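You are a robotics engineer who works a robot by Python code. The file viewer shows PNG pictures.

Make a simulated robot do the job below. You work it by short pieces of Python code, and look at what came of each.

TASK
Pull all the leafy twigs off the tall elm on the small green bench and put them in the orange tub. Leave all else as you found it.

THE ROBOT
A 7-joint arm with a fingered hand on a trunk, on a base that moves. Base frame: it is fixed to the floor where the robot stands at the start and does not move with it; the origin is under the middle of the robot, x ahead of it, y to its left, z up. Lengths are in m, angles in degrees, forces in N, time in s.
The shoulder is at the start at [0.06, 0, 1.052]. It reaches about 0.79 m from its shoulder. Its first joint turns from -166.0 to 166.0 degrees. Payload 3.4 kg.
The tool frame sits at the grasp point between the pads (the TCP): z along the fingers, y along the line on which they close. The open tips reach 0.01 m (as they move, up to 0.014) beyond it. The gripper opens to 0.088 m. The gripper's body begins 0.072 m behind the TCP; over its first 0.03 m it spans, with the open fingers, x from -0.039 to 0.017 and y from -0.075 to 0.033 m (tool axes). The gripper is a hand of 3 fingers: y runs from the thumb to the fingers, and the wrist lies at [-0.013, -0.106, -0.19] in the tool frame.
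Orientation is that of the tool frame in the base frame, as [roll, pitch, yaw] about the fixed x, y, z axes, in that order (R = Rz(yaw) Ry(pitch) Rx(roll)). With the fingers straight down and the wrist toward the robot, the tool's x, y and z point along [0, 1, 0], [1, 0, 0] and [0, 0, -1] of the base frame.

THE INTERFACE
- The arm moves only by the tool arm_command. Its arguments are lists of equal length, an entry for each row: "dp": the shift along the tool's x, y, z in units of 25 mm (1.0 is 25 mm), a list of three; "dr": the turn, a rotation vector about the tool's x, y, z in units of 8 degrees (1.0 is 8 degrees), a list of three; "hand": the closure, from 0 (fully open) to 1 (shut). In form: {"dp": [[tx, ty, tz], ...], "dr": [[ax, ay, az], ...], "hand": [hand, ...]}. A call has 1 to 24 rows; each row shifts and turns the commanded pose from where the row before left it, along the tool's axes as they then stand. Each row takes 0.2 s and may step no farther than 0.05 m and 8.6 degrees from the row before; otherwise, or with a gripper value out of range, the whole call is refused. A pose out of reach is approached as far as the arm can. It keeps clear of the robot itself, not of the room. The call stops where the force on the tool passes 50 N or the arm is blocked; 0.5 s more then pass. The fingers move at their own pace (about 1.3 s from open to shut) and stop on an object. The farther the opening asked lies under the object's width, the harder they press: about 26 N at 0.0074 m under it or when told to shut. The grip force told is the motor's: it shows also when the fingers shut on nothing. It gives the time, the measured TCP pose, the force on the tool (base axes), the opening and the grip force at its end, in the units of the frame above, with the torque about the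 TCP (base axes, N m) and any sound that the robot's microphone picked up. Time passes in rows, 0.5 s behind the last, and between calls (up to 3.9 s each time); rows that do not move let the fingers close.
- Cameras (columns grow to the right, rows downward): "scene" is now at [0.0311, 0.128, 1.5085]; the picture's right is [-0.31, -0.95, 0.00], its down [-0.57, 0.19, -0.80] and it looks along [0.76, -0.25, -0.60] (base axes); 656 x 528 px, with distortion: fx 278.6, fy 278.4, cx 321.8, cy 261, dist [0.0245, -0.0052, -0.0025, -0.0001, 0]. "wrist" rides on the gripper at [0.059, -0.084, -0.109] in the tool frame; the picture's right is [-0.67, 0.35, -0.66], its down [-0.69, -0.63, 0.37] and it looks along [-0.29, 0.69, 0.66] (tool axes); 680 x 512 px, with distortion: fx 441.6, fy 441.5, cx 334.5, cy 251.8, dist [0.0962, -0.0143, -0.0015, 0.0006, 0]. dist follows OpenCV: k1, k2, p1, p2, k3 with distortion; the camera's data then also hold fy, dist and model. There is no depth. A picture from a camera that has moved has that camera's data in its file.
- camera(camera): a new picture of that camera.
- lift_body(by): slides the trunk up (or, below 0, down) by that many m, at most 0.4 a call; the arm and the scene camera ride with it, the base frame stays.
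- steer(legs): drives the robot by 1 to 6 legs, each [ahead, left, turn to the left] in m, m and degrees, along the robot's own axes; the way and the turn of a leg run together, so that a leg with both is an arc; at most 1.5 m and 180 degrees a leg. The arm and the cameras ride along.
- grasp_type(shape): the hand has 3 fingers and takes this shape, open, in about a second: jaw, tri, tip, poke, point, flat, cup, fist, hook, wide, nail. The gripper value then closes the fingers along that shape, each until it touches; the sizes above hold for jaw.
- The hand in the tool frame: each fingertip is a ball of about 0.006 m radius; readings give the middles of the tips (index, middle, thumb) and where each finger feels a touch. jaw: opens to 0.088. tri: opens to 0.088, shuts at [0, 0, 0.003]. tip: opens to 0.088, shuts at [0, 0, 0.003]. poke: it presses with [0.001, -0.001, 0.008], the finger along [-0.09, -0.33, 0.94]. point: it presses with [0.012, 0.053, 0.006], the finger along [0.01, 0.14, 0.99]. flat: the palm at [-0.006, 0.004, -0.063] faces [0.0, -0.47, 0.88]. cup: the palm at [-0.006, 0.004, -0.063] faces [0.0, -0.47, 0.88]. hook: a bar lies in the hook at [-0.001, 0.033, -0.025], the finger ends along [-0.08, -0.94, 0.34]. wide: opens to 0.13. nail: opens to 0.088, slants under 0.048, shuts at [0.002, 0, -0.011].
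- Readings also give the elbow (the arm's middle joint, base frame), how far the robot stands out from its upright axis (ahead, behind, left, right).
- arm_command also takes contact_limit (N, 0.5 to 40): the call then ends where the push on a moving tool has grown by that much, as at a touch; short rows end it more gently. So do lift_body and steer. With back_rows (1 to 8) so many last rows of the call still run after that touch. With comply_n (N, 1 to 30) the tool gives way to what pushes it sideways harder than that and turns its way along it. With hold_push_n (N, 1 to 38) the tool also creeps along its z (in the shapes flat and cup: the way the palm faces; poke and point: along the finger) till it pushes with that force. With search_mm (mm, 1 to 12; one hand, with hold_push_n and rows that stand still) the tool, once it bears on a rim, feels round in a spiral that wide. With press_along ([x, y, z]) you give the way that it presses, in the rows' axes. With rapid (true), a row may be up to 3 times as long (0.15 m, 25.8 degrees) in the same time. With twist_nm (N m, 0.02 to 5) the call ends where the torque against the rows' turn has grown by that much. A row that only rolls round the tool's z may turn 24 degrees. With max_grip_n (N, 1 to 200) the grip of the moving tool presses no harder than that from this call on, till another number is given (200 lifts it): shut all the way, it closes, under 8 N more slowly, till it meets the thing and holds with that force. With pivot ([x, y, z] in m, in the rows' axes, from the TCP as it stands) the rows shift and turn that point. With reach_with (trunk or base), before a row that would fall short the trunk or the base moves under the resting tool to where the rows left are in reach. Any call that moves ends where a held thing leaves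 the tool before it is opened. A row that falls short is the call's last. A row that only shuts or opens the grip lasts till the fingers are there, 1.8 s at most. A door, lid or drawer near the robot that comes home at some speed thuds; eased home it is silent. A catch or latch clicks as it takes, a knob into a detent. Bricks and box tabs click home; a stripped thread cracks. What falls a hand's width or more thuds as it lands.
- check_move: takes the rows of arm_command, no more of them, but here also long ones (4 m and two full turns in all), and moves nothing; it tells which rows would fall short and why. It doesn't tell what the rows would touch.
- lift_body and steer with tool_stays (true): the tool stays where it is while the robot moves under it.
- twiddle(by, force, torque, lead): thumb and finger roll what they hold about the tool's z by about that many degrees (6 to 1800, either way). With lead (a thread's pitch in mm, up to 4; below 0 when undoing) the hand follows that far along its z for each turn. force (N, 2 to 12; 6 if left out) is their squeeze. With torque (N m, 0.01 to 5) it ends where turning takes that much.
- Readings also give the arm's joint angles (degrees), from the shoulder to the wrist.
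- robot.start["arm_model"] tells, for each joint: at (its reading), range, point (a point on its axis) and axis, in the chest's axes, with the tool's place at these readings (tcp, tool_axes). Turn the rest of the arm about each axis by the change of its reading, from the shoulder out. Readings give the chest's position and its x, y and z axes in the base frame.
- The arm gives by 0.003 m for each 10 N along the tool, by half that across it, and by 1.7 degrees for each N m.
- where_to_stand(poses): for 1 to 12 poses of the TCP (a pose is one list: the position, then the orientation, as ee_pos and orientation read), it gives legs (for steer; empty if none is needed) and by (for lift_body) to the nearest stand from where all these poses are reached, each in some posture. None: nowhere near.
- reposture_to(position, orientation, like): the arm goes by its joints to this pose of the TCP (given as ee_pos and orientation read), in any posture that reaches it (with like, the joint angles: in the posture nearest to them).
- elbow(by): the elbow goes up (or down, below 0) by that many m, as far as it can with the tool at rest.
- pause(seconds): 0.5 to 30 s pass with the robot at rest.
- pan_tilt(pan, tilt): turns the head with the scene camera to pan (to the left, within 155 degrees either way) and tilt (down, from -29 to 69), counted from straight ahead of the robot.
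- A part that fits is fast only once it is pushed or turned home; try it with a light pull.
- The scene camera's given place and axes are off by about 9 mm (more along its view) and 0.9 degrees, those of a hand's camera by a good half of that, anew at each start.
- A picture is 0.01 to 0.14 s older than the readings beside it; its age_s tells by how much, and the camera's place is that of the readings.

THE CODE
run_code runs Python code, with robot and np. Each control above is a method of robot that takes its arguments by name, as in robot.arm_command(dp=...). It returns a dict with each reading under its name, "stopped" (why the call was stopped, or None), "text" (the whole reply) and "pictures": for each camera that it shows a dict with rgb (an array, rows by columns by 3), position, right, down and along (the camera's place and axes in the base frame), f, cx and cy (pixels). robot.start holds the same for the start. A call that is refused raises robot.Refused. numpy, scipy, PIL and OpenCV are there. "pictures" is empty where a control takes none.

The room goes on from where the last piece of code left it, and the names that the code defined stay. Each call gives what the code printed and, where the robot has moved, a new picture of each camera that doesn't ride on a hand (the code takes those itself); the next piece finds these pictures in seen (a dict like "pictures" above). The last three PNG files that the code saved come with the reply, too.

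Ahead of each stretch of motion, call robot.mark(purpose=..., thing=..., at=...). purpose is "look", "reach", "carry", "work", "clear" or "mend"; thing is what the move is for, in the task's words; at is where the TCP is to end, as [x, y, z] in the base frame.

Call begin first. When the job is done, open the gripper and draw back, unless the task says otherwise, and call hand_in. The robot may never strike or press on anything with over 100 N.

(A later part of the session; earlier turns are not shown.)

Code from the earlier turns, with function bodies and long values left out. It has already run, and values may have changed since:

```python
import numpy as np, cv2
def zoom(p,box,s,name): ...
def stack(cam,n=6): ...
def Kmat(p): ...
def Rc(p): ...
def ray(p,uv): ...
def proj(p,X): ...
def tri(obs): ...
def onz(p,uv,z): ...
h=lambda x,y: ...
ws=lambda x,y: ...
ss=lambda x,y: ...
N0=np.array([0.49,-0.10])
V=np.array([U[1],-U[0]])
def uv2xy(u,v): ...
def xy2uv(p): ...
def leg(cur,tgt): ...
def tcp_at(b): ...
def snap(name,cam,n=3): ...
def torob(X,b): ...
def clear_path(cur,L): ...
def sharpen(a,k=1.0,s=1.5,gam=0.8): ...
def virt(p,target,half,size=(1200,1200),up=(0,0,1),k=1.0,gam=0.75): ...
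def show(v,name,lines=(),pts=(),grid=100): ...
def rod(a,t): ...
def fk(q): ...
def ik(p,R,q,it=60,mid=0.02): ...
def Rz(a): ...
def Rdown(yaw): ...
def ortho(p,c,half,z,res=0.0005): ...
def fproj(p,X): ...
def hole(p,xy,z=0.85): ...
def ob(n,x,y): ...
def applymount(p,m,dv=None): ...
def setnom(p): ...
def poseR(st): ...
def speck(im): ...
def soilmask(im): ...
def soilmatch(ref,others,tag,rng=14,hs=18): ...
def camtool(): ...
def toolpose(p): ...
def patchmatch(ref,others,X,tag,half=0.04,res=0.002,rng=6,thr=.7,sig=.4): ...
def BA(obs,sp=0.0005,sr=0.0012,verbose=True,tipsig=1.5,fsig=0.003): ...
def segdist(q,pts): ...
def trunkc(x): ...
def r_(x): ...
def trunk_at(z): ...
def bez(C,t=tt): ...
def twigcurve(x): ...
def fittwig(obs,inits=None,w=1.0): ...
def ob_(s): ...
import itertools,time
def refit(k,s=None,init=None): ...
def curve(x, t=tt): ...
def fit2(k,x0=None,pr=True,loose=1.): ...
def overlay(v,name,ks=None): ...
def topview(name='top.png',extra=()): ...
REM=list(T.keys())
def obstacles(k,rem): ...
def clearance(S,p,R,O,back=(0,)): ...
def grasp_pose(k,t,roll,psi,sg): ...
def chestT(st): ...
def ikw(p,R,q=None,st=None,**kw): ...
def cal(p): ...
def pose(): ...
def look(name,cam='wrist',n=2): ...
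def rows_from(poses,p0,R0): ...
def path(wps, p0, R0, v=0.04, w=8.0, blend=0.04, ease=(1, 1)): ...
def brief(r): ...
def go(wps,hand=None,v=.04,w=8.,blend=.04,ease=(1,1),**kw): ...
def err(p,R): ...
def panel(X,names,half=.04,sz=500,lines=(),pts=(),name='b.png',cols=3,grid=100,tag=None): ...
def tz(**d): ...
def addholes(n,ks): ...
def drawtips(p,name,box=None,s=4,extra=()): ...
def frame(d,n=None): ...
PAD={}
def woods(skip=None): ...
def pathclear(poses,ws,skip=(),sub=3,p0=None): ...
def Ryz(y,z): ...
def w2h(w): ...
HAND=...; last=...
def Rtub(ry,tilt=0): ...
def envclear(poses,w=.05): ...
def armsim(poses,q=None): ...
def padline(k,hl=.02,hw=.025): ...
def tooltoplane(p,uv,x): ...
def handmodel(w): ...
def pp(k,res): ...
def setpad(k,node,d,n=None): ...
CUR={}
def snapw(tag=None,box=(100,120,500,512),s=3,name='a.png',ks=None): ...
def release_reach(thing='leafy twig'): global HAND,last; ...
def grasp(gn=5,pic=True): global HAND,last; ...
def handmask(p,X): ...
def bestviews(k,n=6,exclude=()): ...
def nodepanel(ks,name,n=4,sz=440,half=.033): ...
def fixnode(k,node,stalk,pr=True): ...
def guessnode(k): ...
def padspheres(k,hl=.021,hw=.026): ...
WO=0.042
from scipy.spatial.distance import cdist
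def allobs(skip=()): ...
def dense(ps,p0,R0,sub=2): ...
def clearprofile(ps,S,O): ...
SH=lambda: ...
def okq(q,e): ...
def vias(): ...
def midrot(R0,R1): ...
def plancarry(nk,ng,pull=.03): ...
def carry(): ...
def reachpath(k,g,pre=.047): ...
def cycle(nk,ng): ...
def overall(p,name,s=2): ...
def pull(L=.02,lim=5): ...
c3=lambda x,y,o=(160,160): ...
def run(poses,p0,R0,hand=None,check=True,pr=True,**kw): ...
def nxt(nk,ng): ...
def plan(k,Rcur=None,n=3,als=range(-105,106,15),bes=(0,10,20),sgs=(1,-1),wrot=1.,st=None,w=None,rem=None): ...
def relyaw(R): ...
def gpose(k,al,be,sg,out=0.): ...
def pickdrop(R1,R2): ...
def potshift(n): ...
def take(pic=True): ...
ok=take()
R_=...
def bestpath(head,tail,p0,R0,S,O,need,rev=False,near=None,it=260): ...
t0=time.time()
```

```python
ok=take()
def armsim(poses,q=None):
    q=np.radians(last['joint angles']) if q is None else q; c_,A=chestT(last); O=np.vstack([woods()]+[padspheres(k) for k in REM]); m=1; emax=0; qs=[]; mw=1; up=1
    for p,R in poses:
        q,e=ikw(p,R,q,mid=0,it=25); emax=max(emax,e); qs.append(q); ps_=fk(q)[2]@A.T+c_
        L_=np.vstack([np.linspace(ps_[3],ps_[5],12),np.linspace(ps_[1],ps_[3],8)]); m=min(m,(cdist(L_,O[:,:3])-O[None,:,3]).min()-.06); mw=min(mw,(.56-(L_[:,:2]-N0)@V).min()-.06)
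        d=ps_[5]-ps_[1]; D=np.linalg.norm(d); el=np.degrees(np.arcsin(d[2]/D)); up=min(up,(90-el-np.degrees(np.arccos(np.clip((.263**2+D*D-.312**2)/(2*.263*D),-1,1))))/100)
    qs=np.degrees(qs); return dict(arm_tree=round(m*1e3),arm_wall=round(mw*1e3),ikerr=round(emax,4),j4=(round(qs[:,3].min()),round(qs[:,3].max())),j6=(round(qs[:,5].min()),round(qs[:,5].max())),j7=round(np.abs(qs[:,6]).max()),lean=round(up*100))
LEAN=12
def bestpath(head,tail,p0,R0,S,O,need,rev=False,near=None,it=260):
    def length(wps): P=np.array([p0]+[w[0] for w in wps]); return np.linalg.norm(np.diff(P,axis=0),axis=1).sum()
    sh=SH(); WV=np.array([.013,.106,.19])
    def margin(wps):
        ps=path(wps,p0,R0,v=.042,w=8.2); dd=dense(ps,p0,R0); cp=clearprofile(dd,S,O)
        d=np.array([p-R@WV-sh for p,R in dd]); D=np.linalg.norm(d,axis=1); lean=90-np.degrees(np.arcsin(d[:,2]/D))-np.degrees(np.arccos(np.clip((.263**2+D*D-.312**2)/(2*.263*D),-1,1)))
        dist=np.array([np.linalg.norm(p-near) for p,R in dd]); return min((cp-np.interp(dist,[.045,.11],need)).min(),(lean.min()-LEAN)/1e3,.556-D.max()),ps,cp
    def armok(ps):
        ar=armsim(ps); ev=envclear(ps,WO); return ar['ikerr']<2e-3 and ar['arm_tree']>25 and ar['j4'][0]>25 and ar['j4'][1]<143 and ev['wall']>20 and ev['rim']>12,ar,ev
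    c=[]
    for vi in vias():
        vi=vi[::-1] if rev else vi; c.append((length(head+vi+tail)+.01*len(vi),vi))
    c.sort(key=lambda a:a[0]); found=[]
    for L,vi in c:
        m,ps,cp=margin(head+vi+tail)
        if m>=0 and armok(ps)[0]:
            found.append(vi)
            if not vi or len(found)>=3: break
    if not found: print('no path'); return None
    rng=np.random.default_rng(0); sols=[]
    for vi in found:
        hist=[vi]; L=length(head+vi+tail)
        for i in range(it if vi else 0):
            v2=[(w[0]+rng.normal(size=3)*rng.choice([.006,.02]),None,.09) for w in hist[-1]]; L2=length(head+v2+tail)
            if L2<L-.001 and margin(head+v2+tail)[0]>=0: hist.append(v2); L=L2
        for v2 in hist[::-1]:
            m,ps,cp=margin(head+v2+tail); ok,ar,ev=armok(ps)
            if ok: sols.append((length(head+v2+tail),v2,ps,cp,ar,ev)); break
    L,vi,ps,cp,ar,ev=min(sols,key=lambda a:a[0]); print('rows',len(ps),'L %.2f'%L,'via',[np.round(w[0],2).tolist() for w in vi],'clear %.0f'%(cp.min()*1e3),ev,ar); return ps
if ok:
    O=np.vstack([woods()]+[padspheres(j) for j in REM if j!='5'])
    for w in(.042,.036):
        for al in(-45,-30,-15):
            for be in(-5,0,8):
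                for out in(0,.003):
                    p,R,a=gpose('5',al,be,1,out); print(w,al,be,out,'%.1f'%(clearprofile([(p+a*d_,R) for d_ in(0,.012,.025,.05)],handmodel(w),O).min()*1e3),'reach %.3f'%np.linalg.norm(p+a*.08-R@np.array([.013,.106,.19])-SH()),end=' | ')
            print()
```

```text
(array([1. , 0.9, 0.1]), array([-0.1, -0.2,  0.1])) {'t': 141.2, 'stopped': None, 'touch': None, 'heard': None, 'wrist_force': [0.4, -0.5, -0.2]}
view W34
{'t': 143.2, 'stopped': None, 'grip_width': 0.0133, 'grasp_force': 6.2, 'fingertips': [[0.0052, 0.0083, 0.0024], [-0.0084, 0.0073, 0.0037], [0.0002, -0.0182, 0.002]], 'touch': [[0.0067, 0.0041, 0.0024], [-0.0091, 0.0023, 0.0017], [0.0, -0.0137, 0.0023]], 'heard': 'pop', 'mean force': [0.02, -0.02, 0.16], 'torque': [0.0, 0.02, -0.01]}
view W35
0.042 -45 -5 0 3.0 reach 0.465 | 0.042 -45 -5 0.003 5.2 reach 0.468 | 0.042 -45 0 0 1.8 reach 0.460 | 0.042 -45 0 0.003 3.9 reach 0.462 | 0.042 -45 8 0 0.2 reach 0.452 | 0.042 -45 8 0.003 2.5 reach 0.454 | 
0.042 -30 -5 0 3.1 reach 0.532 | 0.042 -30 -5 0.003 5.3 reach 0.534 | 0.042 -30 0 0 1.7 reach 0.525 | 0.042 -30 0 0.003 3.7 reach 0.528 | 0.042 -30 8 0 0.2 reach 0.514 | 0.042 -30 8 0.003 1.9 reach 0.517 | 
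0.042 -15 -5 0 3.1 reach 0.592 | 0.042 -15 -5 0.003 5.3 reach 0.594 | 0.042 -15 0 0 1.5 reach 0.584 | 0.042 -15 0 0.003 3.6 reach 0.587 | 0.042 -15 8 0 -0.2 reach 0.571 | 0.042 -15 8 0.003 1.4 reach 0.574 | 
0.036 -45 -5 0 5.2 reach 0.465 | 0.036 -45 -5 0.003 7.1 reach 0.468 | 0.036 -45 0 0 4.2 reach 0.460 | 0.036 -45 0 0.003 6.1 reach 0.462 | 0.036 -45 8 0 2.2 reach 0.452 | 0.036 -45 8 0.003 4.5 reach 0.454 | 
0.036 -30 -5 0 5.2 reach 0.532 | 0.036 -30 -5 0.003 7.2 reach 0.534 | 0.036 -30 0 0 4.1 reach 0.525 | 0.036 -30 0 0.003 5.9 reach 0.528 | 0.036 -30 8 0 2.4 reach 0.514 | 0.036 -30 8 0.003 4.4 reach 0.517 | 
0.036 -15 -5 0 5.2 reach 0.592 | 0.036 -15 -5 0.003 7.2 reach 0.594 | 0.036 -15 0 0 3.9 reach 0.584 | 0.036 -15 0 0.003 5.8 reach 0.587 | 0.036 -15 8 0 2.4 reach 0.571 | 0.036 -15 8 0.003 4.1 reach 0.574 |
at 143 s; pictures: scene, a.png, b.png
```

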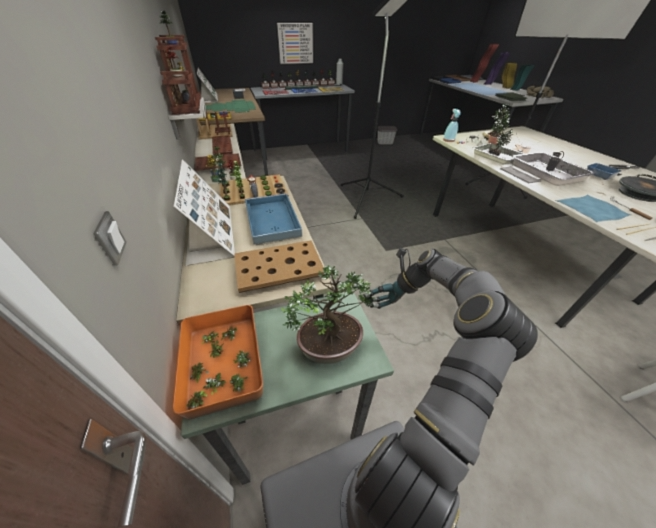

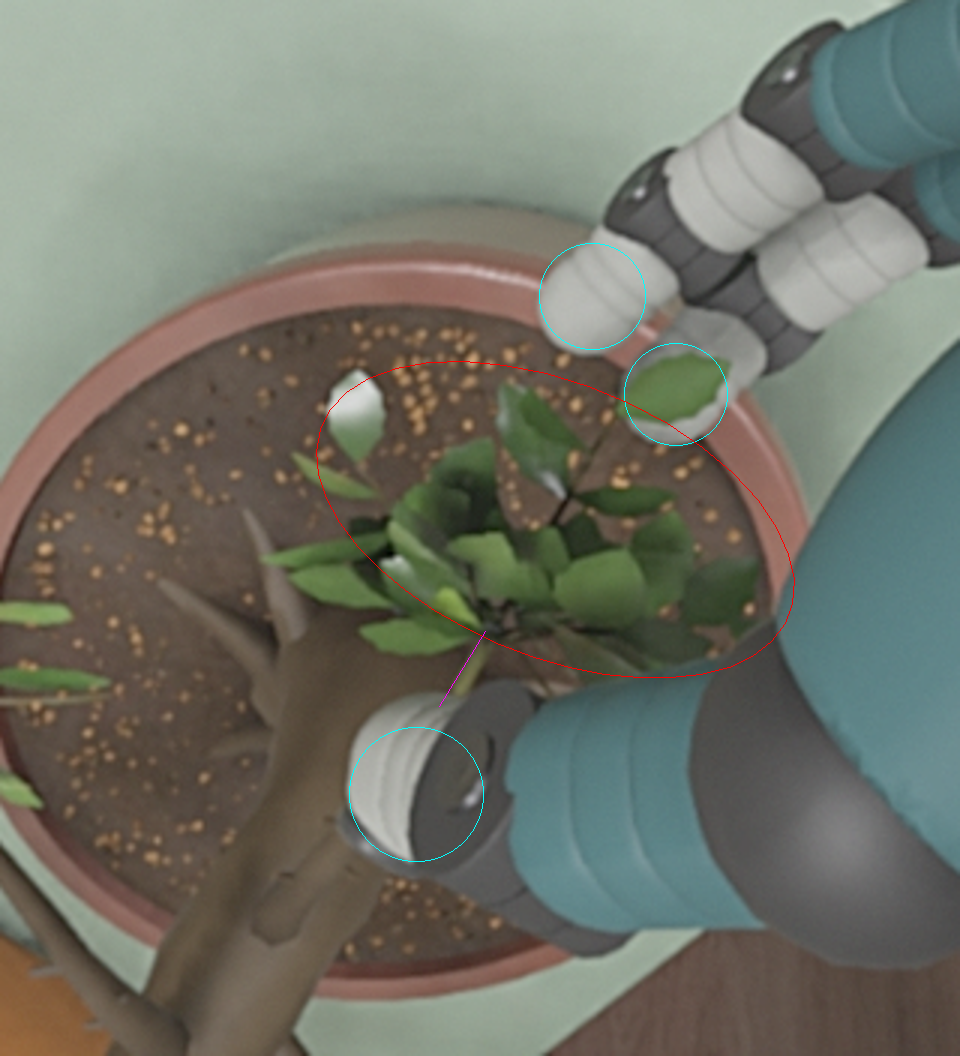

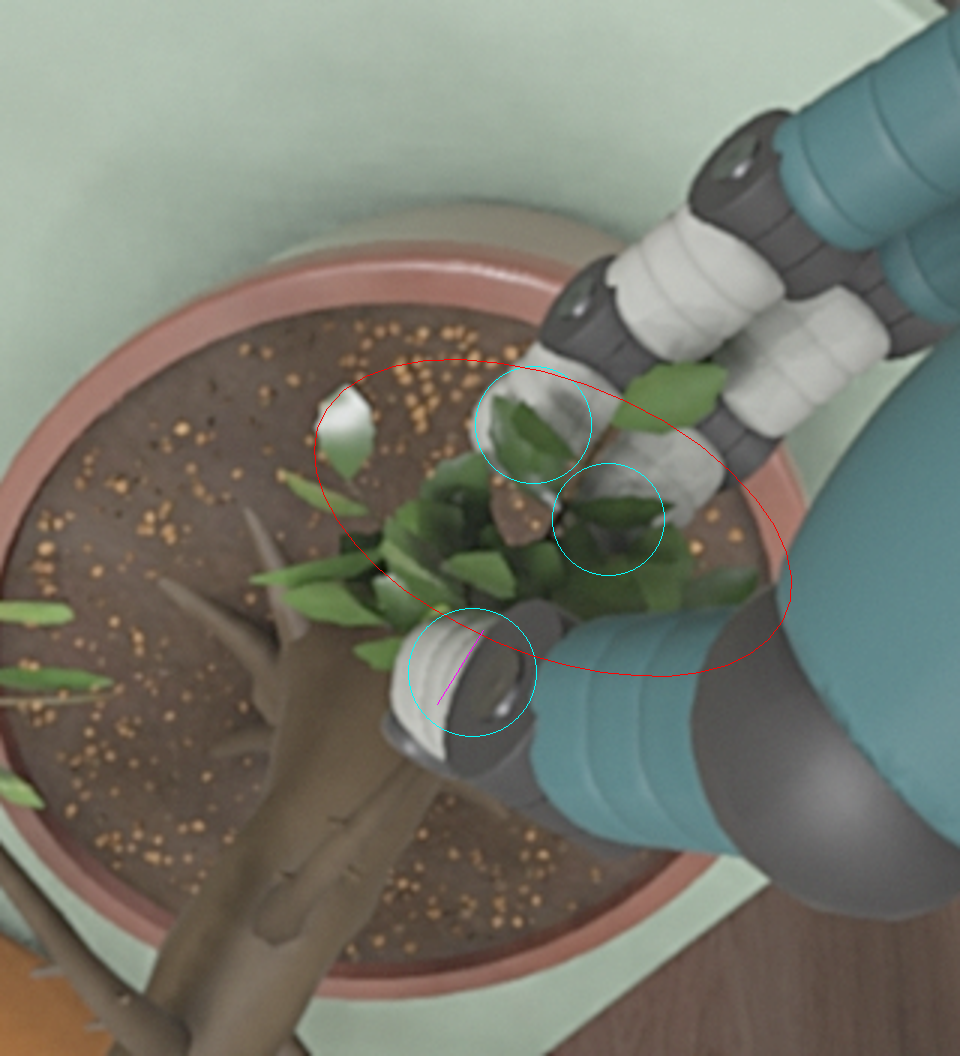

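```python
O=np.vstack([woods()]+[padspheres(j) for j in REM if j!='6'])
for w in(.042,.036):
    for al in(-60,-45,-30,-15,0):
        for be in(0,10,20,28):
            p,R,a=gpose('6',al,be,1,-.002); p=p+PAD['6'][1][:,2]*.0015; print(w,al,be,'%.1f'%(clearprofile([(p+a*d_,R) for d_ in(0,.012,.025,.035,.05)],handmodel(w),O).min()*1e3),'reach %.3f'%np.linalg.norm(p+a*.08-R@np.array([.013,.106,.19])-SH()),end=' | ')
        print()
print(PAD['5'][0],PAD['6'][0])
panel((PAD['5'][0]+PAD['6'][0])/2,['W0','W3','W4','W20','W2','W1'],.06,560,lines=[('5',padline('5'),'red'),('6',padline('6'),'cyan')],name='c.png')
```

```text
0.042 -60 0 -2.3 reach 0.362 | 0.042 -60 10 1.1 reach 0.354 | 0.042 -60 20 2.3 reach 0.350 | 0.042 -60 28 4.0 reach 0.351 | 
0.042 -45 0 -2.0 reach 0.430 | 0.042 -45 10 0.9 reach 0.419 | 0.042 -45 20 2.4 reach 0.409 | 0.042 -45 28 4.2 reach 0.404 | 
0.042 -30 0 -0.6 reach 0.495 | 0.042 -30 10 0.9 reach 0.480 | 0.042 -30 20 2.9 reach 0.466 | 0.042 -30 28 5.1 reach 0.455 | 
0.042 -15 0 -0.0 reach 0.554 | 0.042 -15 10 1.2 reach 0.536 | 0.042 -15 20 3.3 reach 0.517 | 0.042 -15 28 5.2 reach 0.502 | 
0.042 0 0 0.2 reach 0.605 | 0.042 0 10 1.8 reach 0.584 | 0.042 0 20 3.6 reach 0.562 | 0.042 0 28 5.8 reach 0.544 | 
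0.036 -60 0 -0.6 reach 0.362 | 0.036 -60 10 3.3 reach 0.354 | 0.036 -60 20 5.0 reach 0.350 | 0.036 -60 28 6.7 reach 0.351 | 
0.036 -45 0 -0.2 reach 0.430 | 0.036 -45 10 3.5 reach 0.419 | 0.036 -45 20 5.0 reach 0.409 | 0.036 -45 28 6.9 reach 0.404 | 
0.036 -30 0 1.2 reach 0.495 | 0.036 -30 10 3.8 reach 0.480 | 0.036 -30 20 5.4 reach 0.466 | 0.036 -30 28 7.5 reach 0.455 | 
0.036 -15 0 1.6 reach 0.554 | 0.036 -15 10 4.0 reach 0.536 | 0.036 -15 20 6.0 reach 0.517 | 0.036 -15 28 7.6 reach 0.502 | 
0.036 0 0 2.4 reach 0.605 | 0.036 0 10 4.5 reach 0.584 | 0.036 0 20 6.3 reach 0.562 | 0.036 0 28 8.0 reach 0.544 | 
[ 0.6766 -0.0806  0.9835] [ 0.6876 -0.1046  1.0204]
at 143 s; pictures: c.png
```

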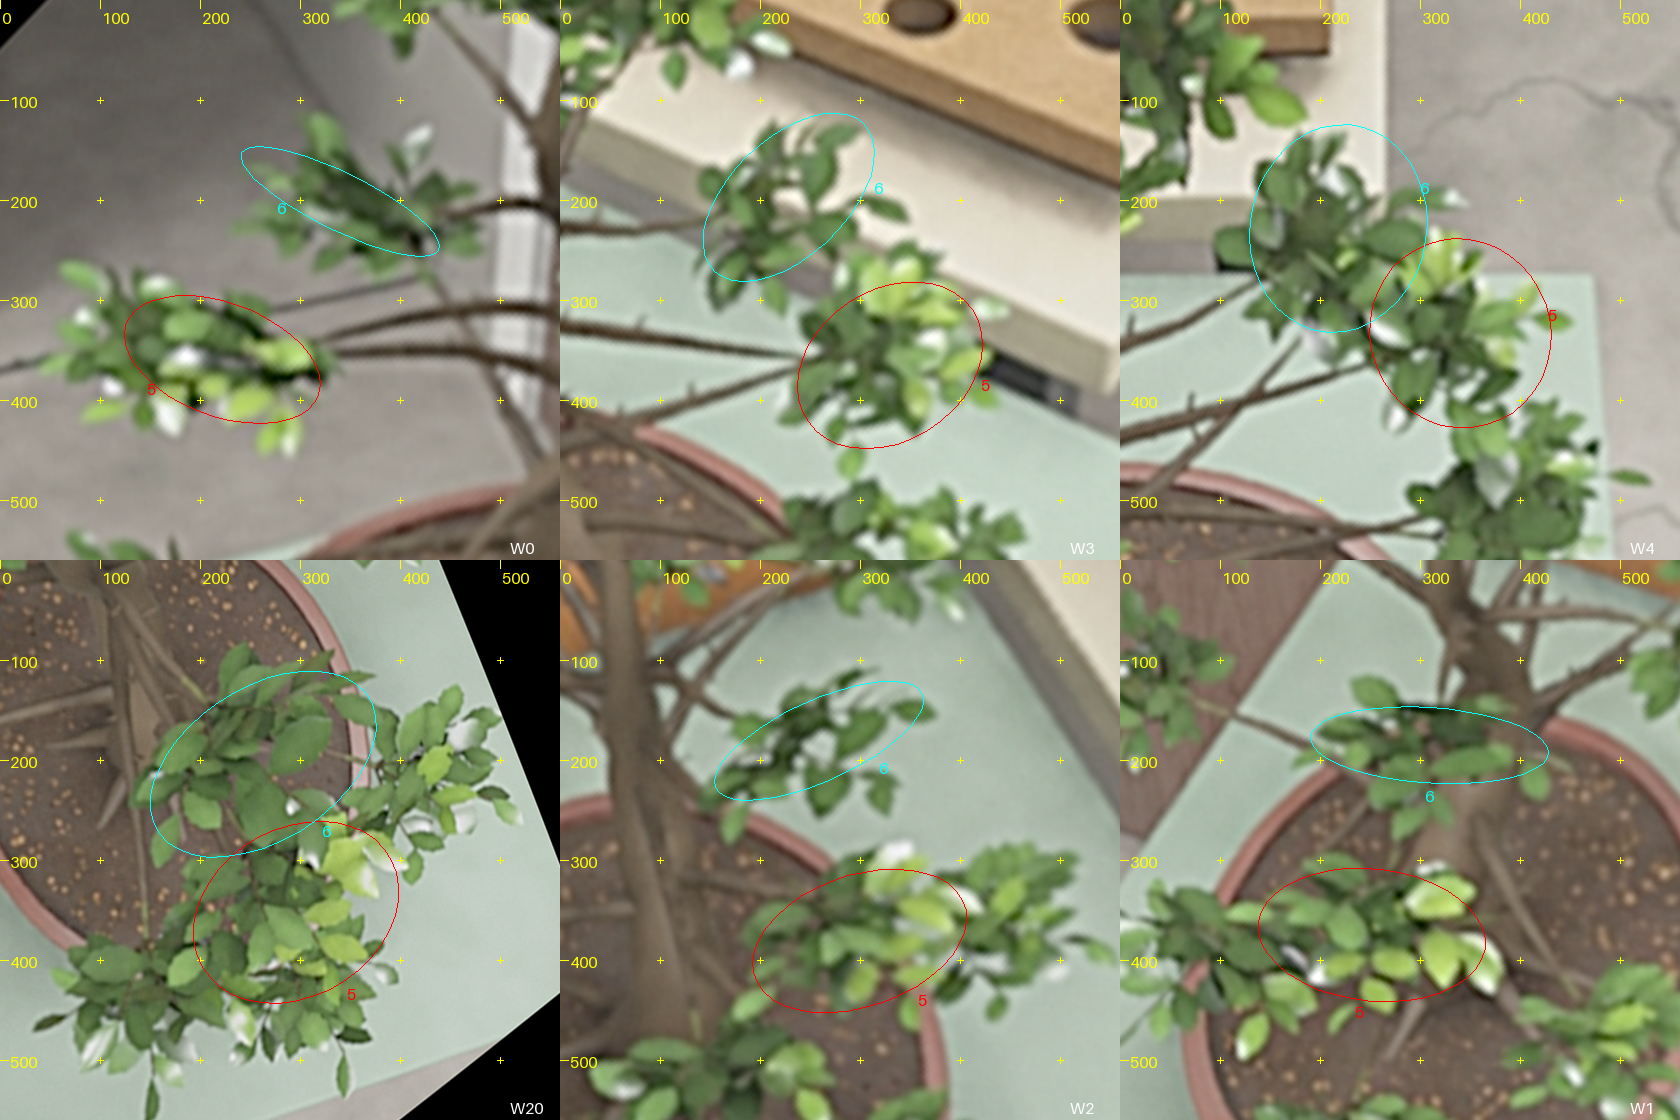

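```python
WO=0.036
nxt('6',(-15,20,1,-.001))
```

```text
drop (0.065, 0.555, 0, 45, 51, 36) yaw -47 cost 3.7
no path
[(array([-0.2,  1.9, -1.5]), array([-0.04, -0.13, -0.  ])), (array([-1.2,  1.9, -2.2]), array([ 0.16, -0.25,  0.17]))]
at 143 s; pictures: none, as the robot has not moved
```

```python
p0,R0_=pose(); pt,Rt=CUR['pt'],CUR['Rt']; d=PAD['2'][1][:,0]; S=np.vstack([handmodel(.02),[[0,0,0,.018],[.014,0,-.003,.012],[-.014,0,-.003,.012]]]); O=allobs(('2',)); WV=np.array([.013,.106,.19]); sh=SH()
def diag(wps):
    ps=path(wps,p0,R0_,v=.042,w=8.2); dd=dense(ps,p0,R0_); cp=clearprofile(dd,S,O); dv=np.array([p-R@WV-sh for p,R in dd]); D=np.linalg.norm(dv,axis=1); lean=90-np.degrees(np.arcsin(dv[:,2]/D))-np.degrees(np.arccos(np.clip((.263**2+D*D-.312**2)/(2*.263*D),-1,1)))
    print(np.round(cp[::2]*1e3),np.round(lean.min()),D.max(),D.min(),armsim(ps))
for vi in([(.70,-.03,1.12),(.78,-.22,1.16)],[(.70,-.02,1.05),(.74,-.12,1.16),(.78,-.28,1.12)],[(.80,-.03,.96),(.89,-.2,.98)],[(.64,-.03,1.06),(.68,-.16,1.15),(.75,-.3,1.08)]):
    diag([(p0+d*.028,R0_,.02)]+[(np.array(v),None,.09) for v in vi]+[(pt+[0,0,.13],Rt,.08),(pt,Rt)])
```

```text
[ 21.  31.  15.  10.  32.  45.  62.  70.  57.  47.  50.  56.  65.  65.  62.  63.  61.  70.  92. 121. 133. 135. 131. 120. 115.] 9.0 0.5184311769391793 0.3919619736696744 {'arm_tree': 98, 'arm_wall': 24, 'ikerr': np.float64(0.0001), 'j4': (66, 108), 'j6': (7, 74), 'j7': 153, 'lean': 9}
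[ 21.  31.  17.  13.  32.  40.  57.  60.  50.  43.  42.  52.  56.  62.  61.  60.  67.  87. 116. 132. 135. 132. 120. 115.] 11.0 0.516846493360654 0.39458687673582743 {'arm_tree': 98, 'arm_wall': 24, 'ikerr': np.float64(0.0001), 'j4': (66, 108), 'j6': (7, 71), 'j7': 152, 'lean': 11}
[ 21.  29.  30.  30.  41.  52.  35.   2. -14. -14.  -2.   3.   8.  23.  40.  69. 101. 125. 133. 132. 120. 115.] 6.0 0.516846493360654 0.25047790516266133 {'arm_tree': 59, 'arm_wall': 24, 'ikerr': np.float64(0.0001), 'j4': (66, 143), 'j6': (5, 69), 'j7': 100, 'lean': 6}
[ 21.  33.  22.  20.  38.  39.  46.  59.  46.  36.  29.  30.  28.  44.  47.  45.  58.  84. 116. 129. 134. 131. 120. 115.] 21.0 0.5249806491141152 0.4108843894697936 {'arm_tree': 95, 'arm_wall': 24, 'ikerr': np.float64(0.0001), 'j4': (62, 103), 'j6': (6, 77), 'j7': 145, 'lean': 21}
at 143 s; pictures: none, as the robot has not moved
```

```python
_vias=vias; NEAR=[None]
def vias():
    yield from _vias()
    n=NEAR[0]; o=np.r_[n[:2]-[.74,-.16],0]; o/=np.linalg.norm(o)
    for dd_ in(.06,.085):
        for rot in(0,25,-25):
            for z1 in(.98,1.03,1.08):
                for b_ in[(.68,-.15,1.14),(.72,-.17,1.16),(.66,-.18,1.11),(.70,-.22,1.13),(.76,-.16,1.16)]:
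                    a=np.r_[(np.array([.74,-.16,0])+Rz(rot)@(np.r_[n[:2]-[.74,-.16],0]+o*dd_))[:2],z1]
                    yield [(a,None,.08),(np.array(b_),None,.09)]
                    yield [(a,None,.08),(np.array(b_),None,.09),(np.array([.76,-.31,1.07]),None,.09)]
_bp=bestpath
def bestpath(*a,**k): NEAR[0]=k['near']; return _bp(*a,**k)
LEAN=10
t0=time.time(); ps=plancarry('6',(-15,20,1,-.001),pull=.028); print(time.time()-t0)
```

```text
drop (0.065, 0.555, 0, 45, 51, 36) yaw -47 cost 3.7
rows 22 L 0.85 via [[0.59, -0.07, 1.01], [0.61, -0.2, 1.08]] clear 21 {'wall': 37, 'rim': 25, 'floor': 24} {'arm_tree': 56, 'arm_wall': 24, 'ikerr': np.float64(0.0001), 'j4': (47, 88), 'j6': (5, 79), 'j7': 140, 'lean': 40}
5.556812047958374
at 143 s; pictures: none, as the robot has not moved
```

```python
cycle('6',(-15,20,1,-.001))
```

```text
{'t': 148.6, 'stopped': None, 'grip_width': 0.0113, 'grasp_force': 6.2, 'touch': [[0.0051, 0.0038, 0.0022], [-0.0075, 0.0028, 0.0034], [-0.0009, -0.0138, 0.0021]], 'heard': None, 'wrist_force': [0.7, -0.4, -0.2], 'joint angles': [-32.3, 69.9, -8.6, 66.0, -29.6, 4.5, 134.5]} (array([ 2.6,  2.4, -1.1]), array([ 0.1,  0.4, -0.3]))
rows 19 L 0.72 via [[0.69, -0.21, 1.1], [0.66, -0.07, 1.06]] clear 15 {'wall': 38, 'rim': 22, 'floor': 39} {'arm_tree': 93, 'arm_wall': 24, 'ikerr': np.float64(0.0002), 'j4': (67, 92), 'j6': (7, 75), 'j7': 133, 'lean': 29}
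{'t': 150.2, 'grip_width': 0.0361, 'touch': None, 'heard': None, 'stopped': None}
{'t': 155.2, 'ee_pos': [0.6679, -0.0661, 1.0462], 'orientation': [-137.2, -7.1, -147.0], 'wrist_force': [-0.5, -0.2, -0.7], 'torque': [-0.02, 0.01, -0.02], 'grip_width': 0.036, 'grasp_force': 0.1, 'fingertips': [[0.005, 0.0233, 0.0037], [-0.0101, 0.0241, 0.0042], [0.0003, -0.0249, 0.0027]], 'joint angles': [48.6, 33.7, 25.7, 74.4, -5.8, 71.4, 62.0], 'elbow': [0.978, 0.0269, 1.3033], "joints allow a turn about the tool's z of": [40.0, -150.0]}
(array([-2.7, -2.7, -0.2]), array([-0.1,  0.2,  0.2]))
view W36
at 155 s; pictures: scene, a.png
```

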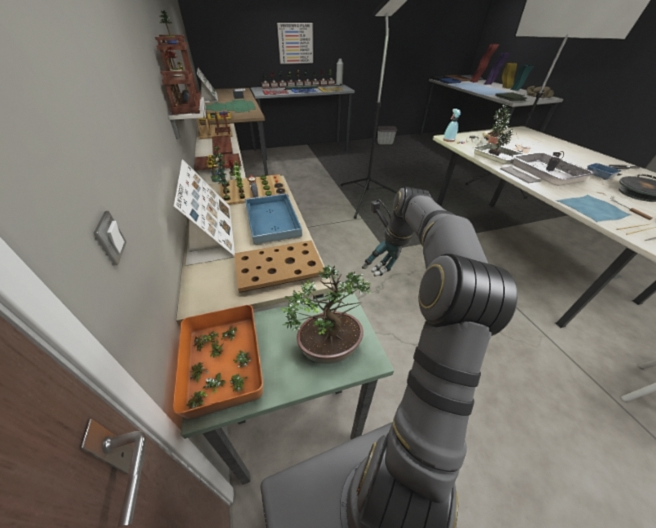

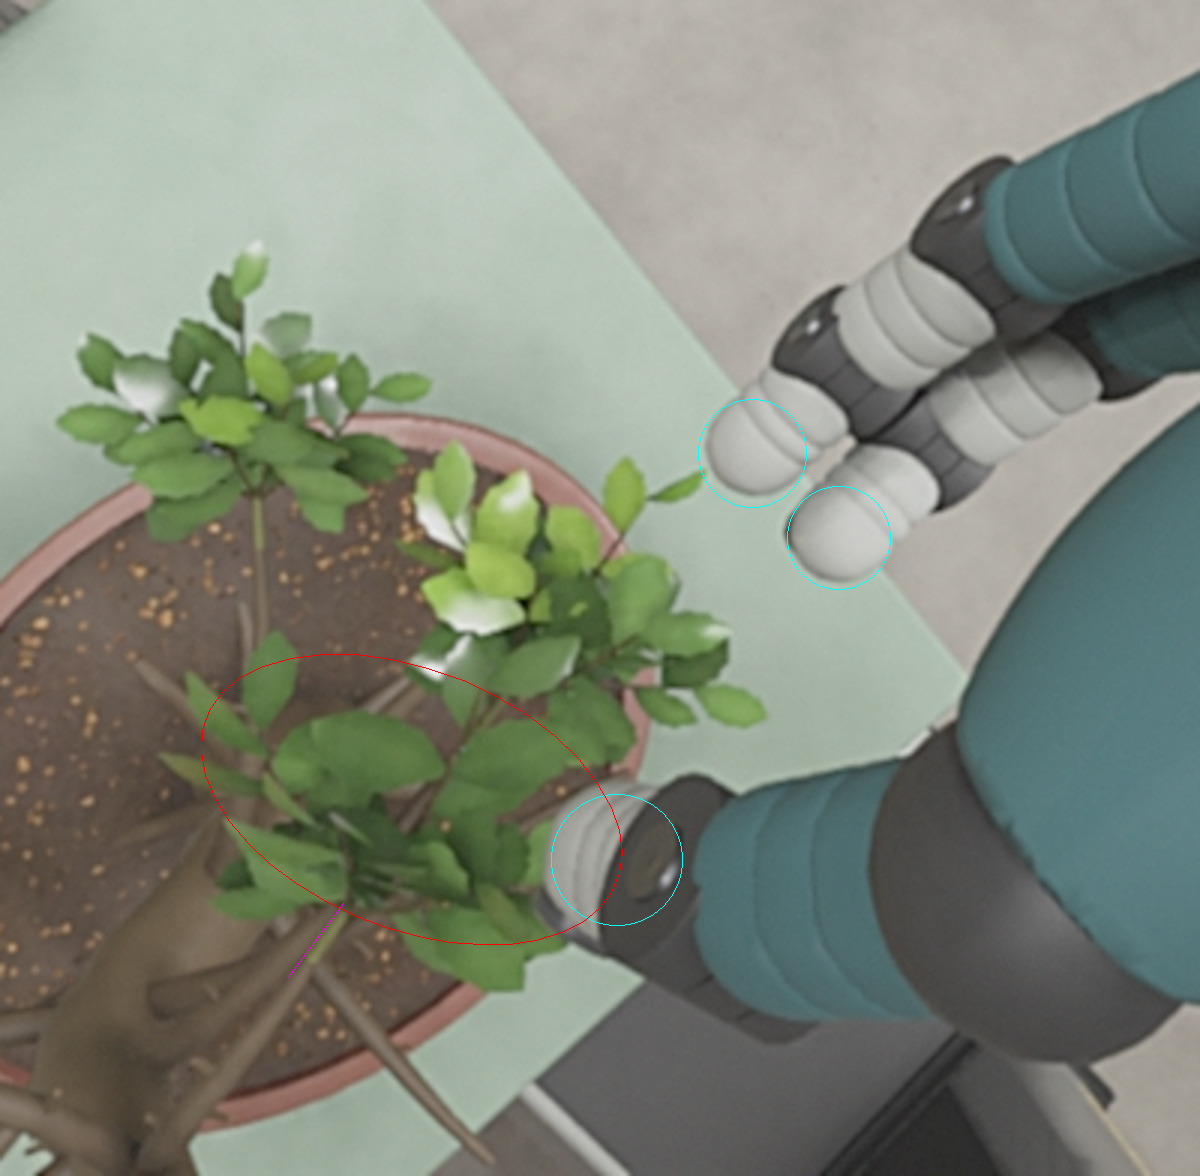

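```python
VIN=[.03]
def grasp(gn=5,pic=True):
    global last,HAND
    pg,Rg,a=gpose(CUR['k'],*CUR['g']); CUR.update(pg=pg,Rg=Rg,a=a)
    robot.mark(purpose='reach',thing='leafy twig',at=pg.tolist())
    r=go([(pg,Rg)],v=VIN[0],contact_limit=1.8,pr=False); print(err(pg,Rg),{k:r.get(k) for k in('t','stopped','touch','heard','wrist_force')})
    if pic: snapw(box=(160,160,480,512),name='a.png')
    if r['stopped'] or r.get('touch'): return False
    last=robot.arm_command(dp=[[0,0,0]],dr=[[0,0,0]],hand=[1.0],max_grip_n=gn); HAND=1.0; print({k:last.get(k) for k in('t','stopped','grip_width','grasp_force','fingertips','touch','heard','mean force','torque')})
    if pic: snapw(box=(160,160,480,512),name='b.png')
    return True
VIN[0]=.0038
ok=take(); VIN[0]=.03
if ok:
    WO=.042; R_=pose()[1]; pp('5',plan('5',R_,n=2,wrot=.3)); nodepanel(['5','4','7'],'c.png',n=4)
```

```text
(array([ 0.8,  2.4, -7.7]), array([-0.3,  0.1,  0.1])) {'t': 158.5, 'stopped': "stopped in row 14: the force on the tool changed by as much as was asked; the commanded pose now lies on the row's line, as far along as the tool got", 'touch': [None, [-0.0096, 0.0375, 0.0007], None], 'heard': None, 'wrist_force': [-0.6, 0.0, 0.4]}
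view W37
NOT CLOSED
at 158 s; pictures: scene, a.png
```

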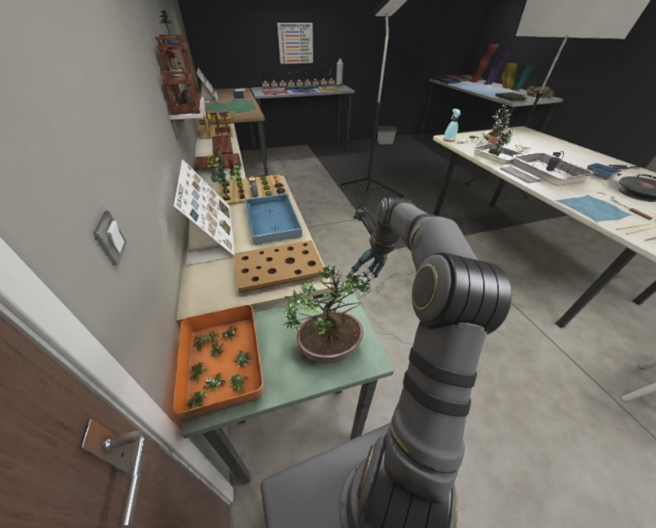

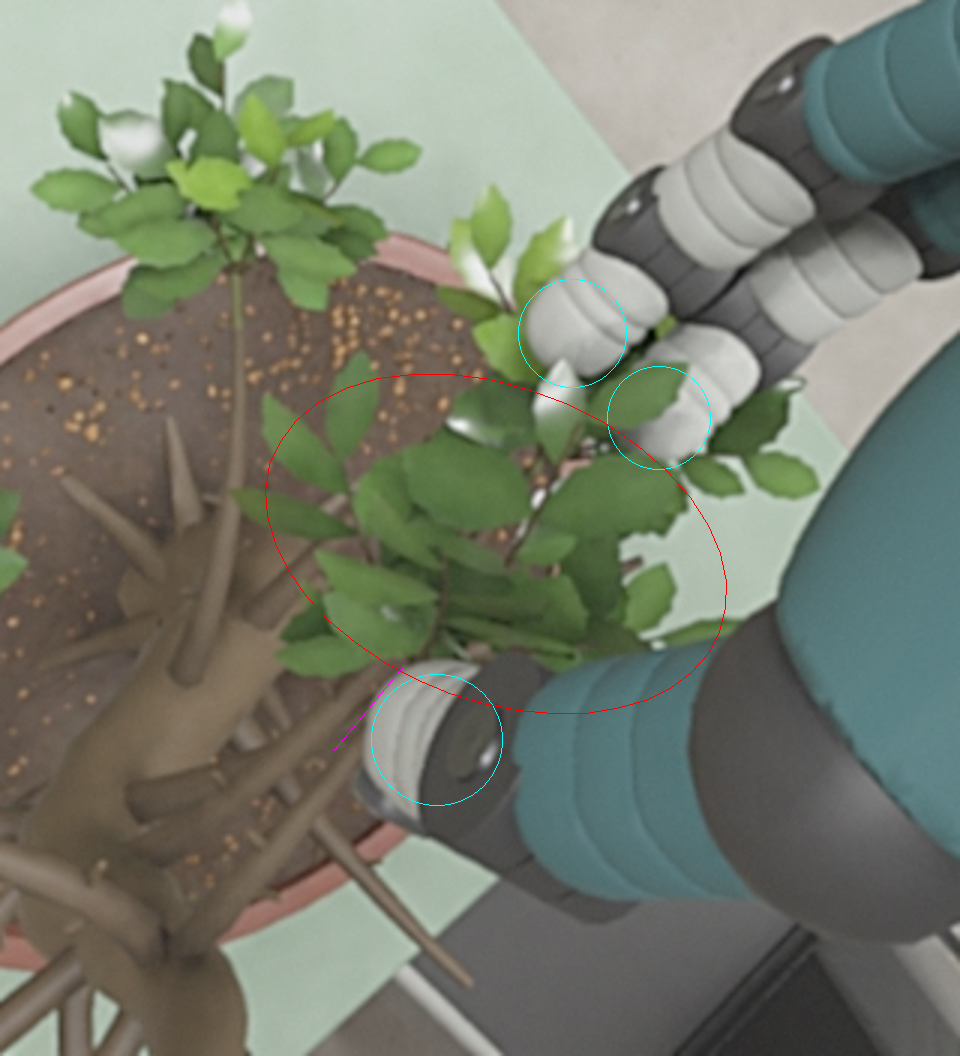

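```python
p0,R0_=pose(); c=p0+R0_@np.array(last['touch'][1]); print('touch in lower fan axes',(c-PAD['5'][0])@PAD['5'][1])
pg=CUR['pg']-CUR['Rg'][:,1]*.0015-CUR['Rg'][:,2]*.001; Rg=CUR['Rg']
robot.mark(purpose='reach',thing='leafy twig',at=pg.tolist())
mid=p0-R0_[:,1]*.0025
r=run([(mid,R0_),(mid+(pg-mid)*.33,Rg),(mid+(pg-mid)*.67,Rg),(pg,Rg)],p0,R0_,hand=w2h(.030),contact_limit=1.8); print(err(pg,Rg))
snapw(box=(160,160,480,512))
```

```text
touch in lower fan axes [ 0.0115 -0.0029  0.0149]
{'t': 159.8, 'ee_pos': [0.6874, -0.1053, 1.0237], 'orientation': [-136.8, -6.8, -146.7], 'wrist_force': [0.2, -0.3, 1.4], 'torque': [0.03, 0.01, 0.0], 'grip_width': 0.0307, 'grasp_force': 0.1, 'fingertips': [[0.0046, 0.0212, 0.0038], [-0.0097, 0.021, 0.0024], [-0.0004, -0.0216, 0.0025]], 'touch': [None, [-0.0087, 0.0378, -0.0022], None], 'joint angles': [45.7, 31.2, 26.1, 82.3, -5.1, 65.8, 65.6], 'elbow': [0.9842, 0.0195, 1.3114], "joints allow a turn about the tool's z of": [50.0, -170.0]}
(array([-1. ,  0.1,  0.3]), array([ 0.3, -0.3,  0. ]))
view W38
at 160 s; pictures: scene, a.png
```

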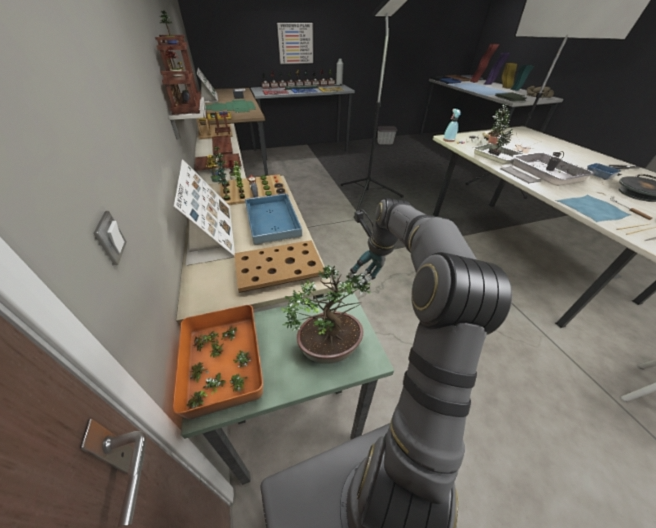

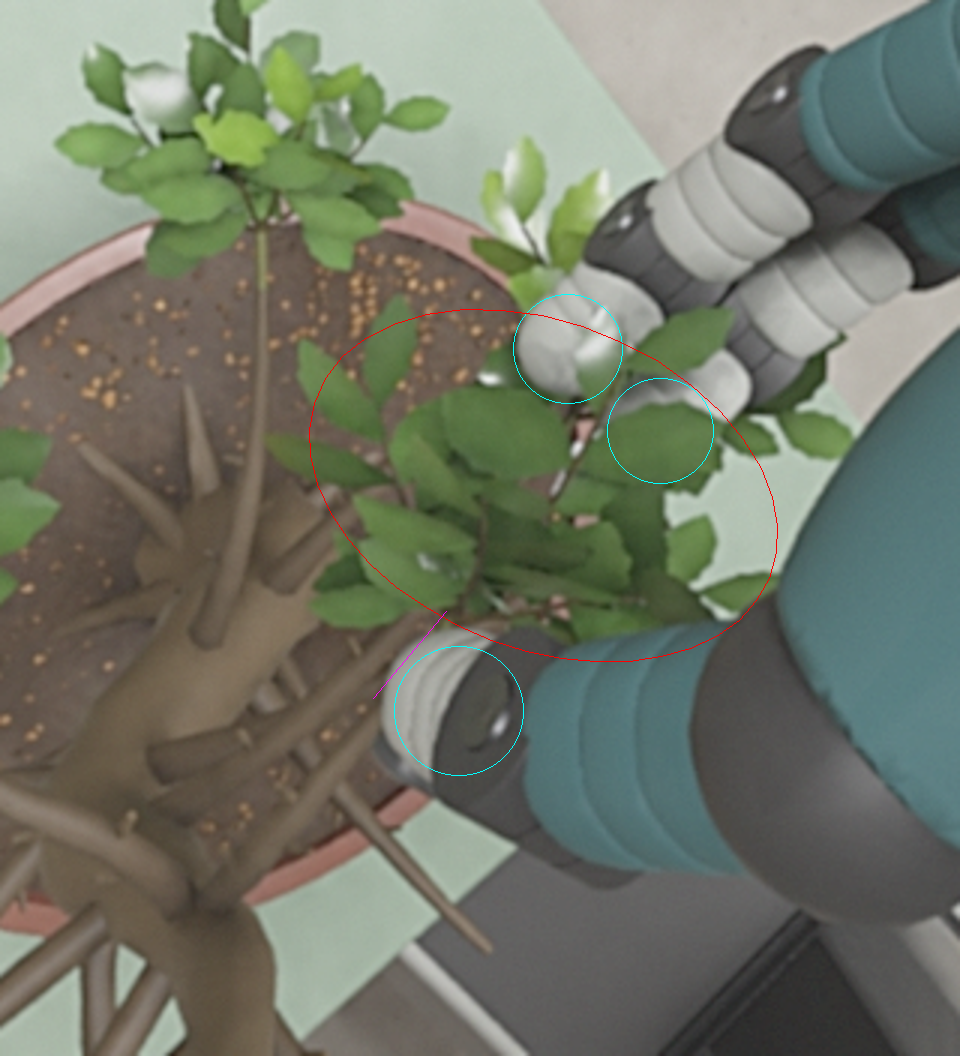

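```python
last=robot.arm_command(dp=[[0,0,0]],dr=[[0,0,0]],hand=[1.0],max_grip_n=6); HAND=1.0; print(brief(last)); CUR['pulled']=False
if last.get('heard')!='pop' and last['grip_width']>.006:
    r=pull(.015,8); CUR['pulled']=not r['stopped']
snapw(box=(160,160,480,512),name='b.png',ks=['6','5'])
```

```text
{'t': 161.1, 'ee_pos': [0.6871, -0.1057, 1.0238], 'orientation': [-136.8, -6.8, -146.7], 'wrist_force': [-0.1, 0.3, -0.2], 'mean force': [-0.34, -0.01, -0.05], 'torque': [-0.01, -0.02, -0.01], 'grip_width': 0.0175, 'grasp_force': 7.0, 'fingertips': [[0.005, 0.014, 0.0037], [-0.0102, 0.0139, 0.0033], [-0.0011, -0.0145, 0.0023]], 'touch': [[0.0045, 0.0099, 0.0019], [-0.0093, 0.0103, 0.0024], [0.0004, -0.0103, 0.0025]], 'joint angles': [45.7, 31.3, 26.1, 82.2, -5.1, 65.8, 65.6], 'elbow': [0.9842, 0.0195, 1.3114], "joints allow a turn about the tool's z of": [50.0, -170.0], 'heard': 'pop'}
view W39
at 161 s; pictures: scene, b.png
```

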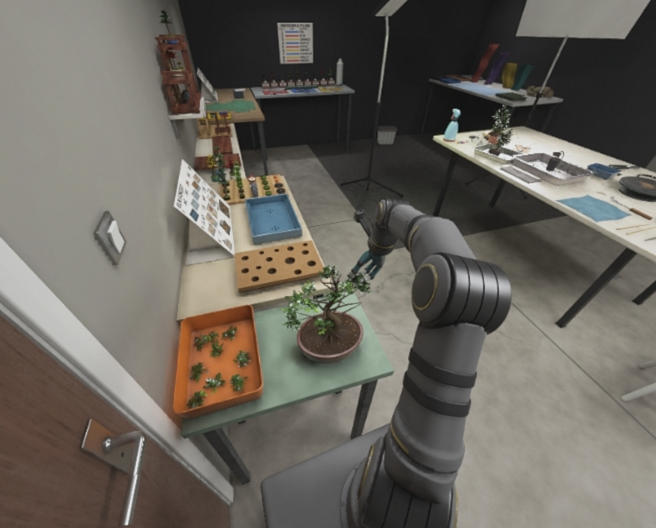

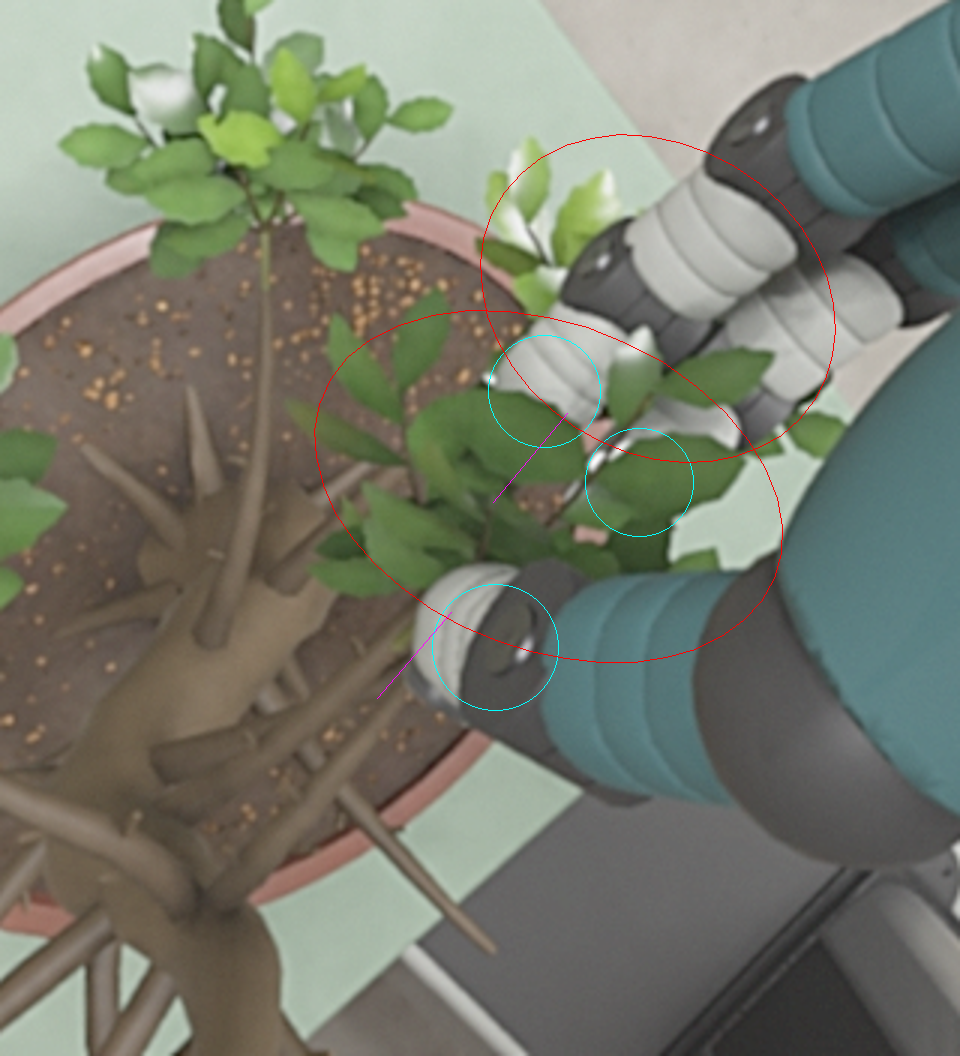

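```python
_hm=handmodel
def handmodel(w):
    S=_hm(w); hh=w/2+.006; return np.vstack([[[.006,hh+.0095,-.004,.007],[-.0095,hh+.0095,-.004,.007]],S])
REM.remove('6'); WO=.042; R_=pose()[1]
Fr=PAD['6'][1]; PAD['6'][1]=frame(Fr[:,0]+.45*Fr[:,2])
res=plan('5',R_,n=3,wrot=.3); pp('5',res); nodepanel(['5','4','7'],'c.png',n=4)
```

```text
5 c -7.2 al -30 be 10 sg 1 clear 0.022 yaw -94 flange 42 rot 33 [45. 40.  8. 81. 30. 69. 55.]
 5 c -7.2 al -30 be 0 sg 1 clear 0.020 yaw -80 flange 52 rot 41 [48. 46.  8. 77. 37. 75. 50.]
 5 c -6.6 al -45 be 10 sg 1 clear 0.021 yaw -101 flange 44 rot 43 [47. 32.  8. 96. 39. 56. 57.]
at 161 s; pictures: c.png
```

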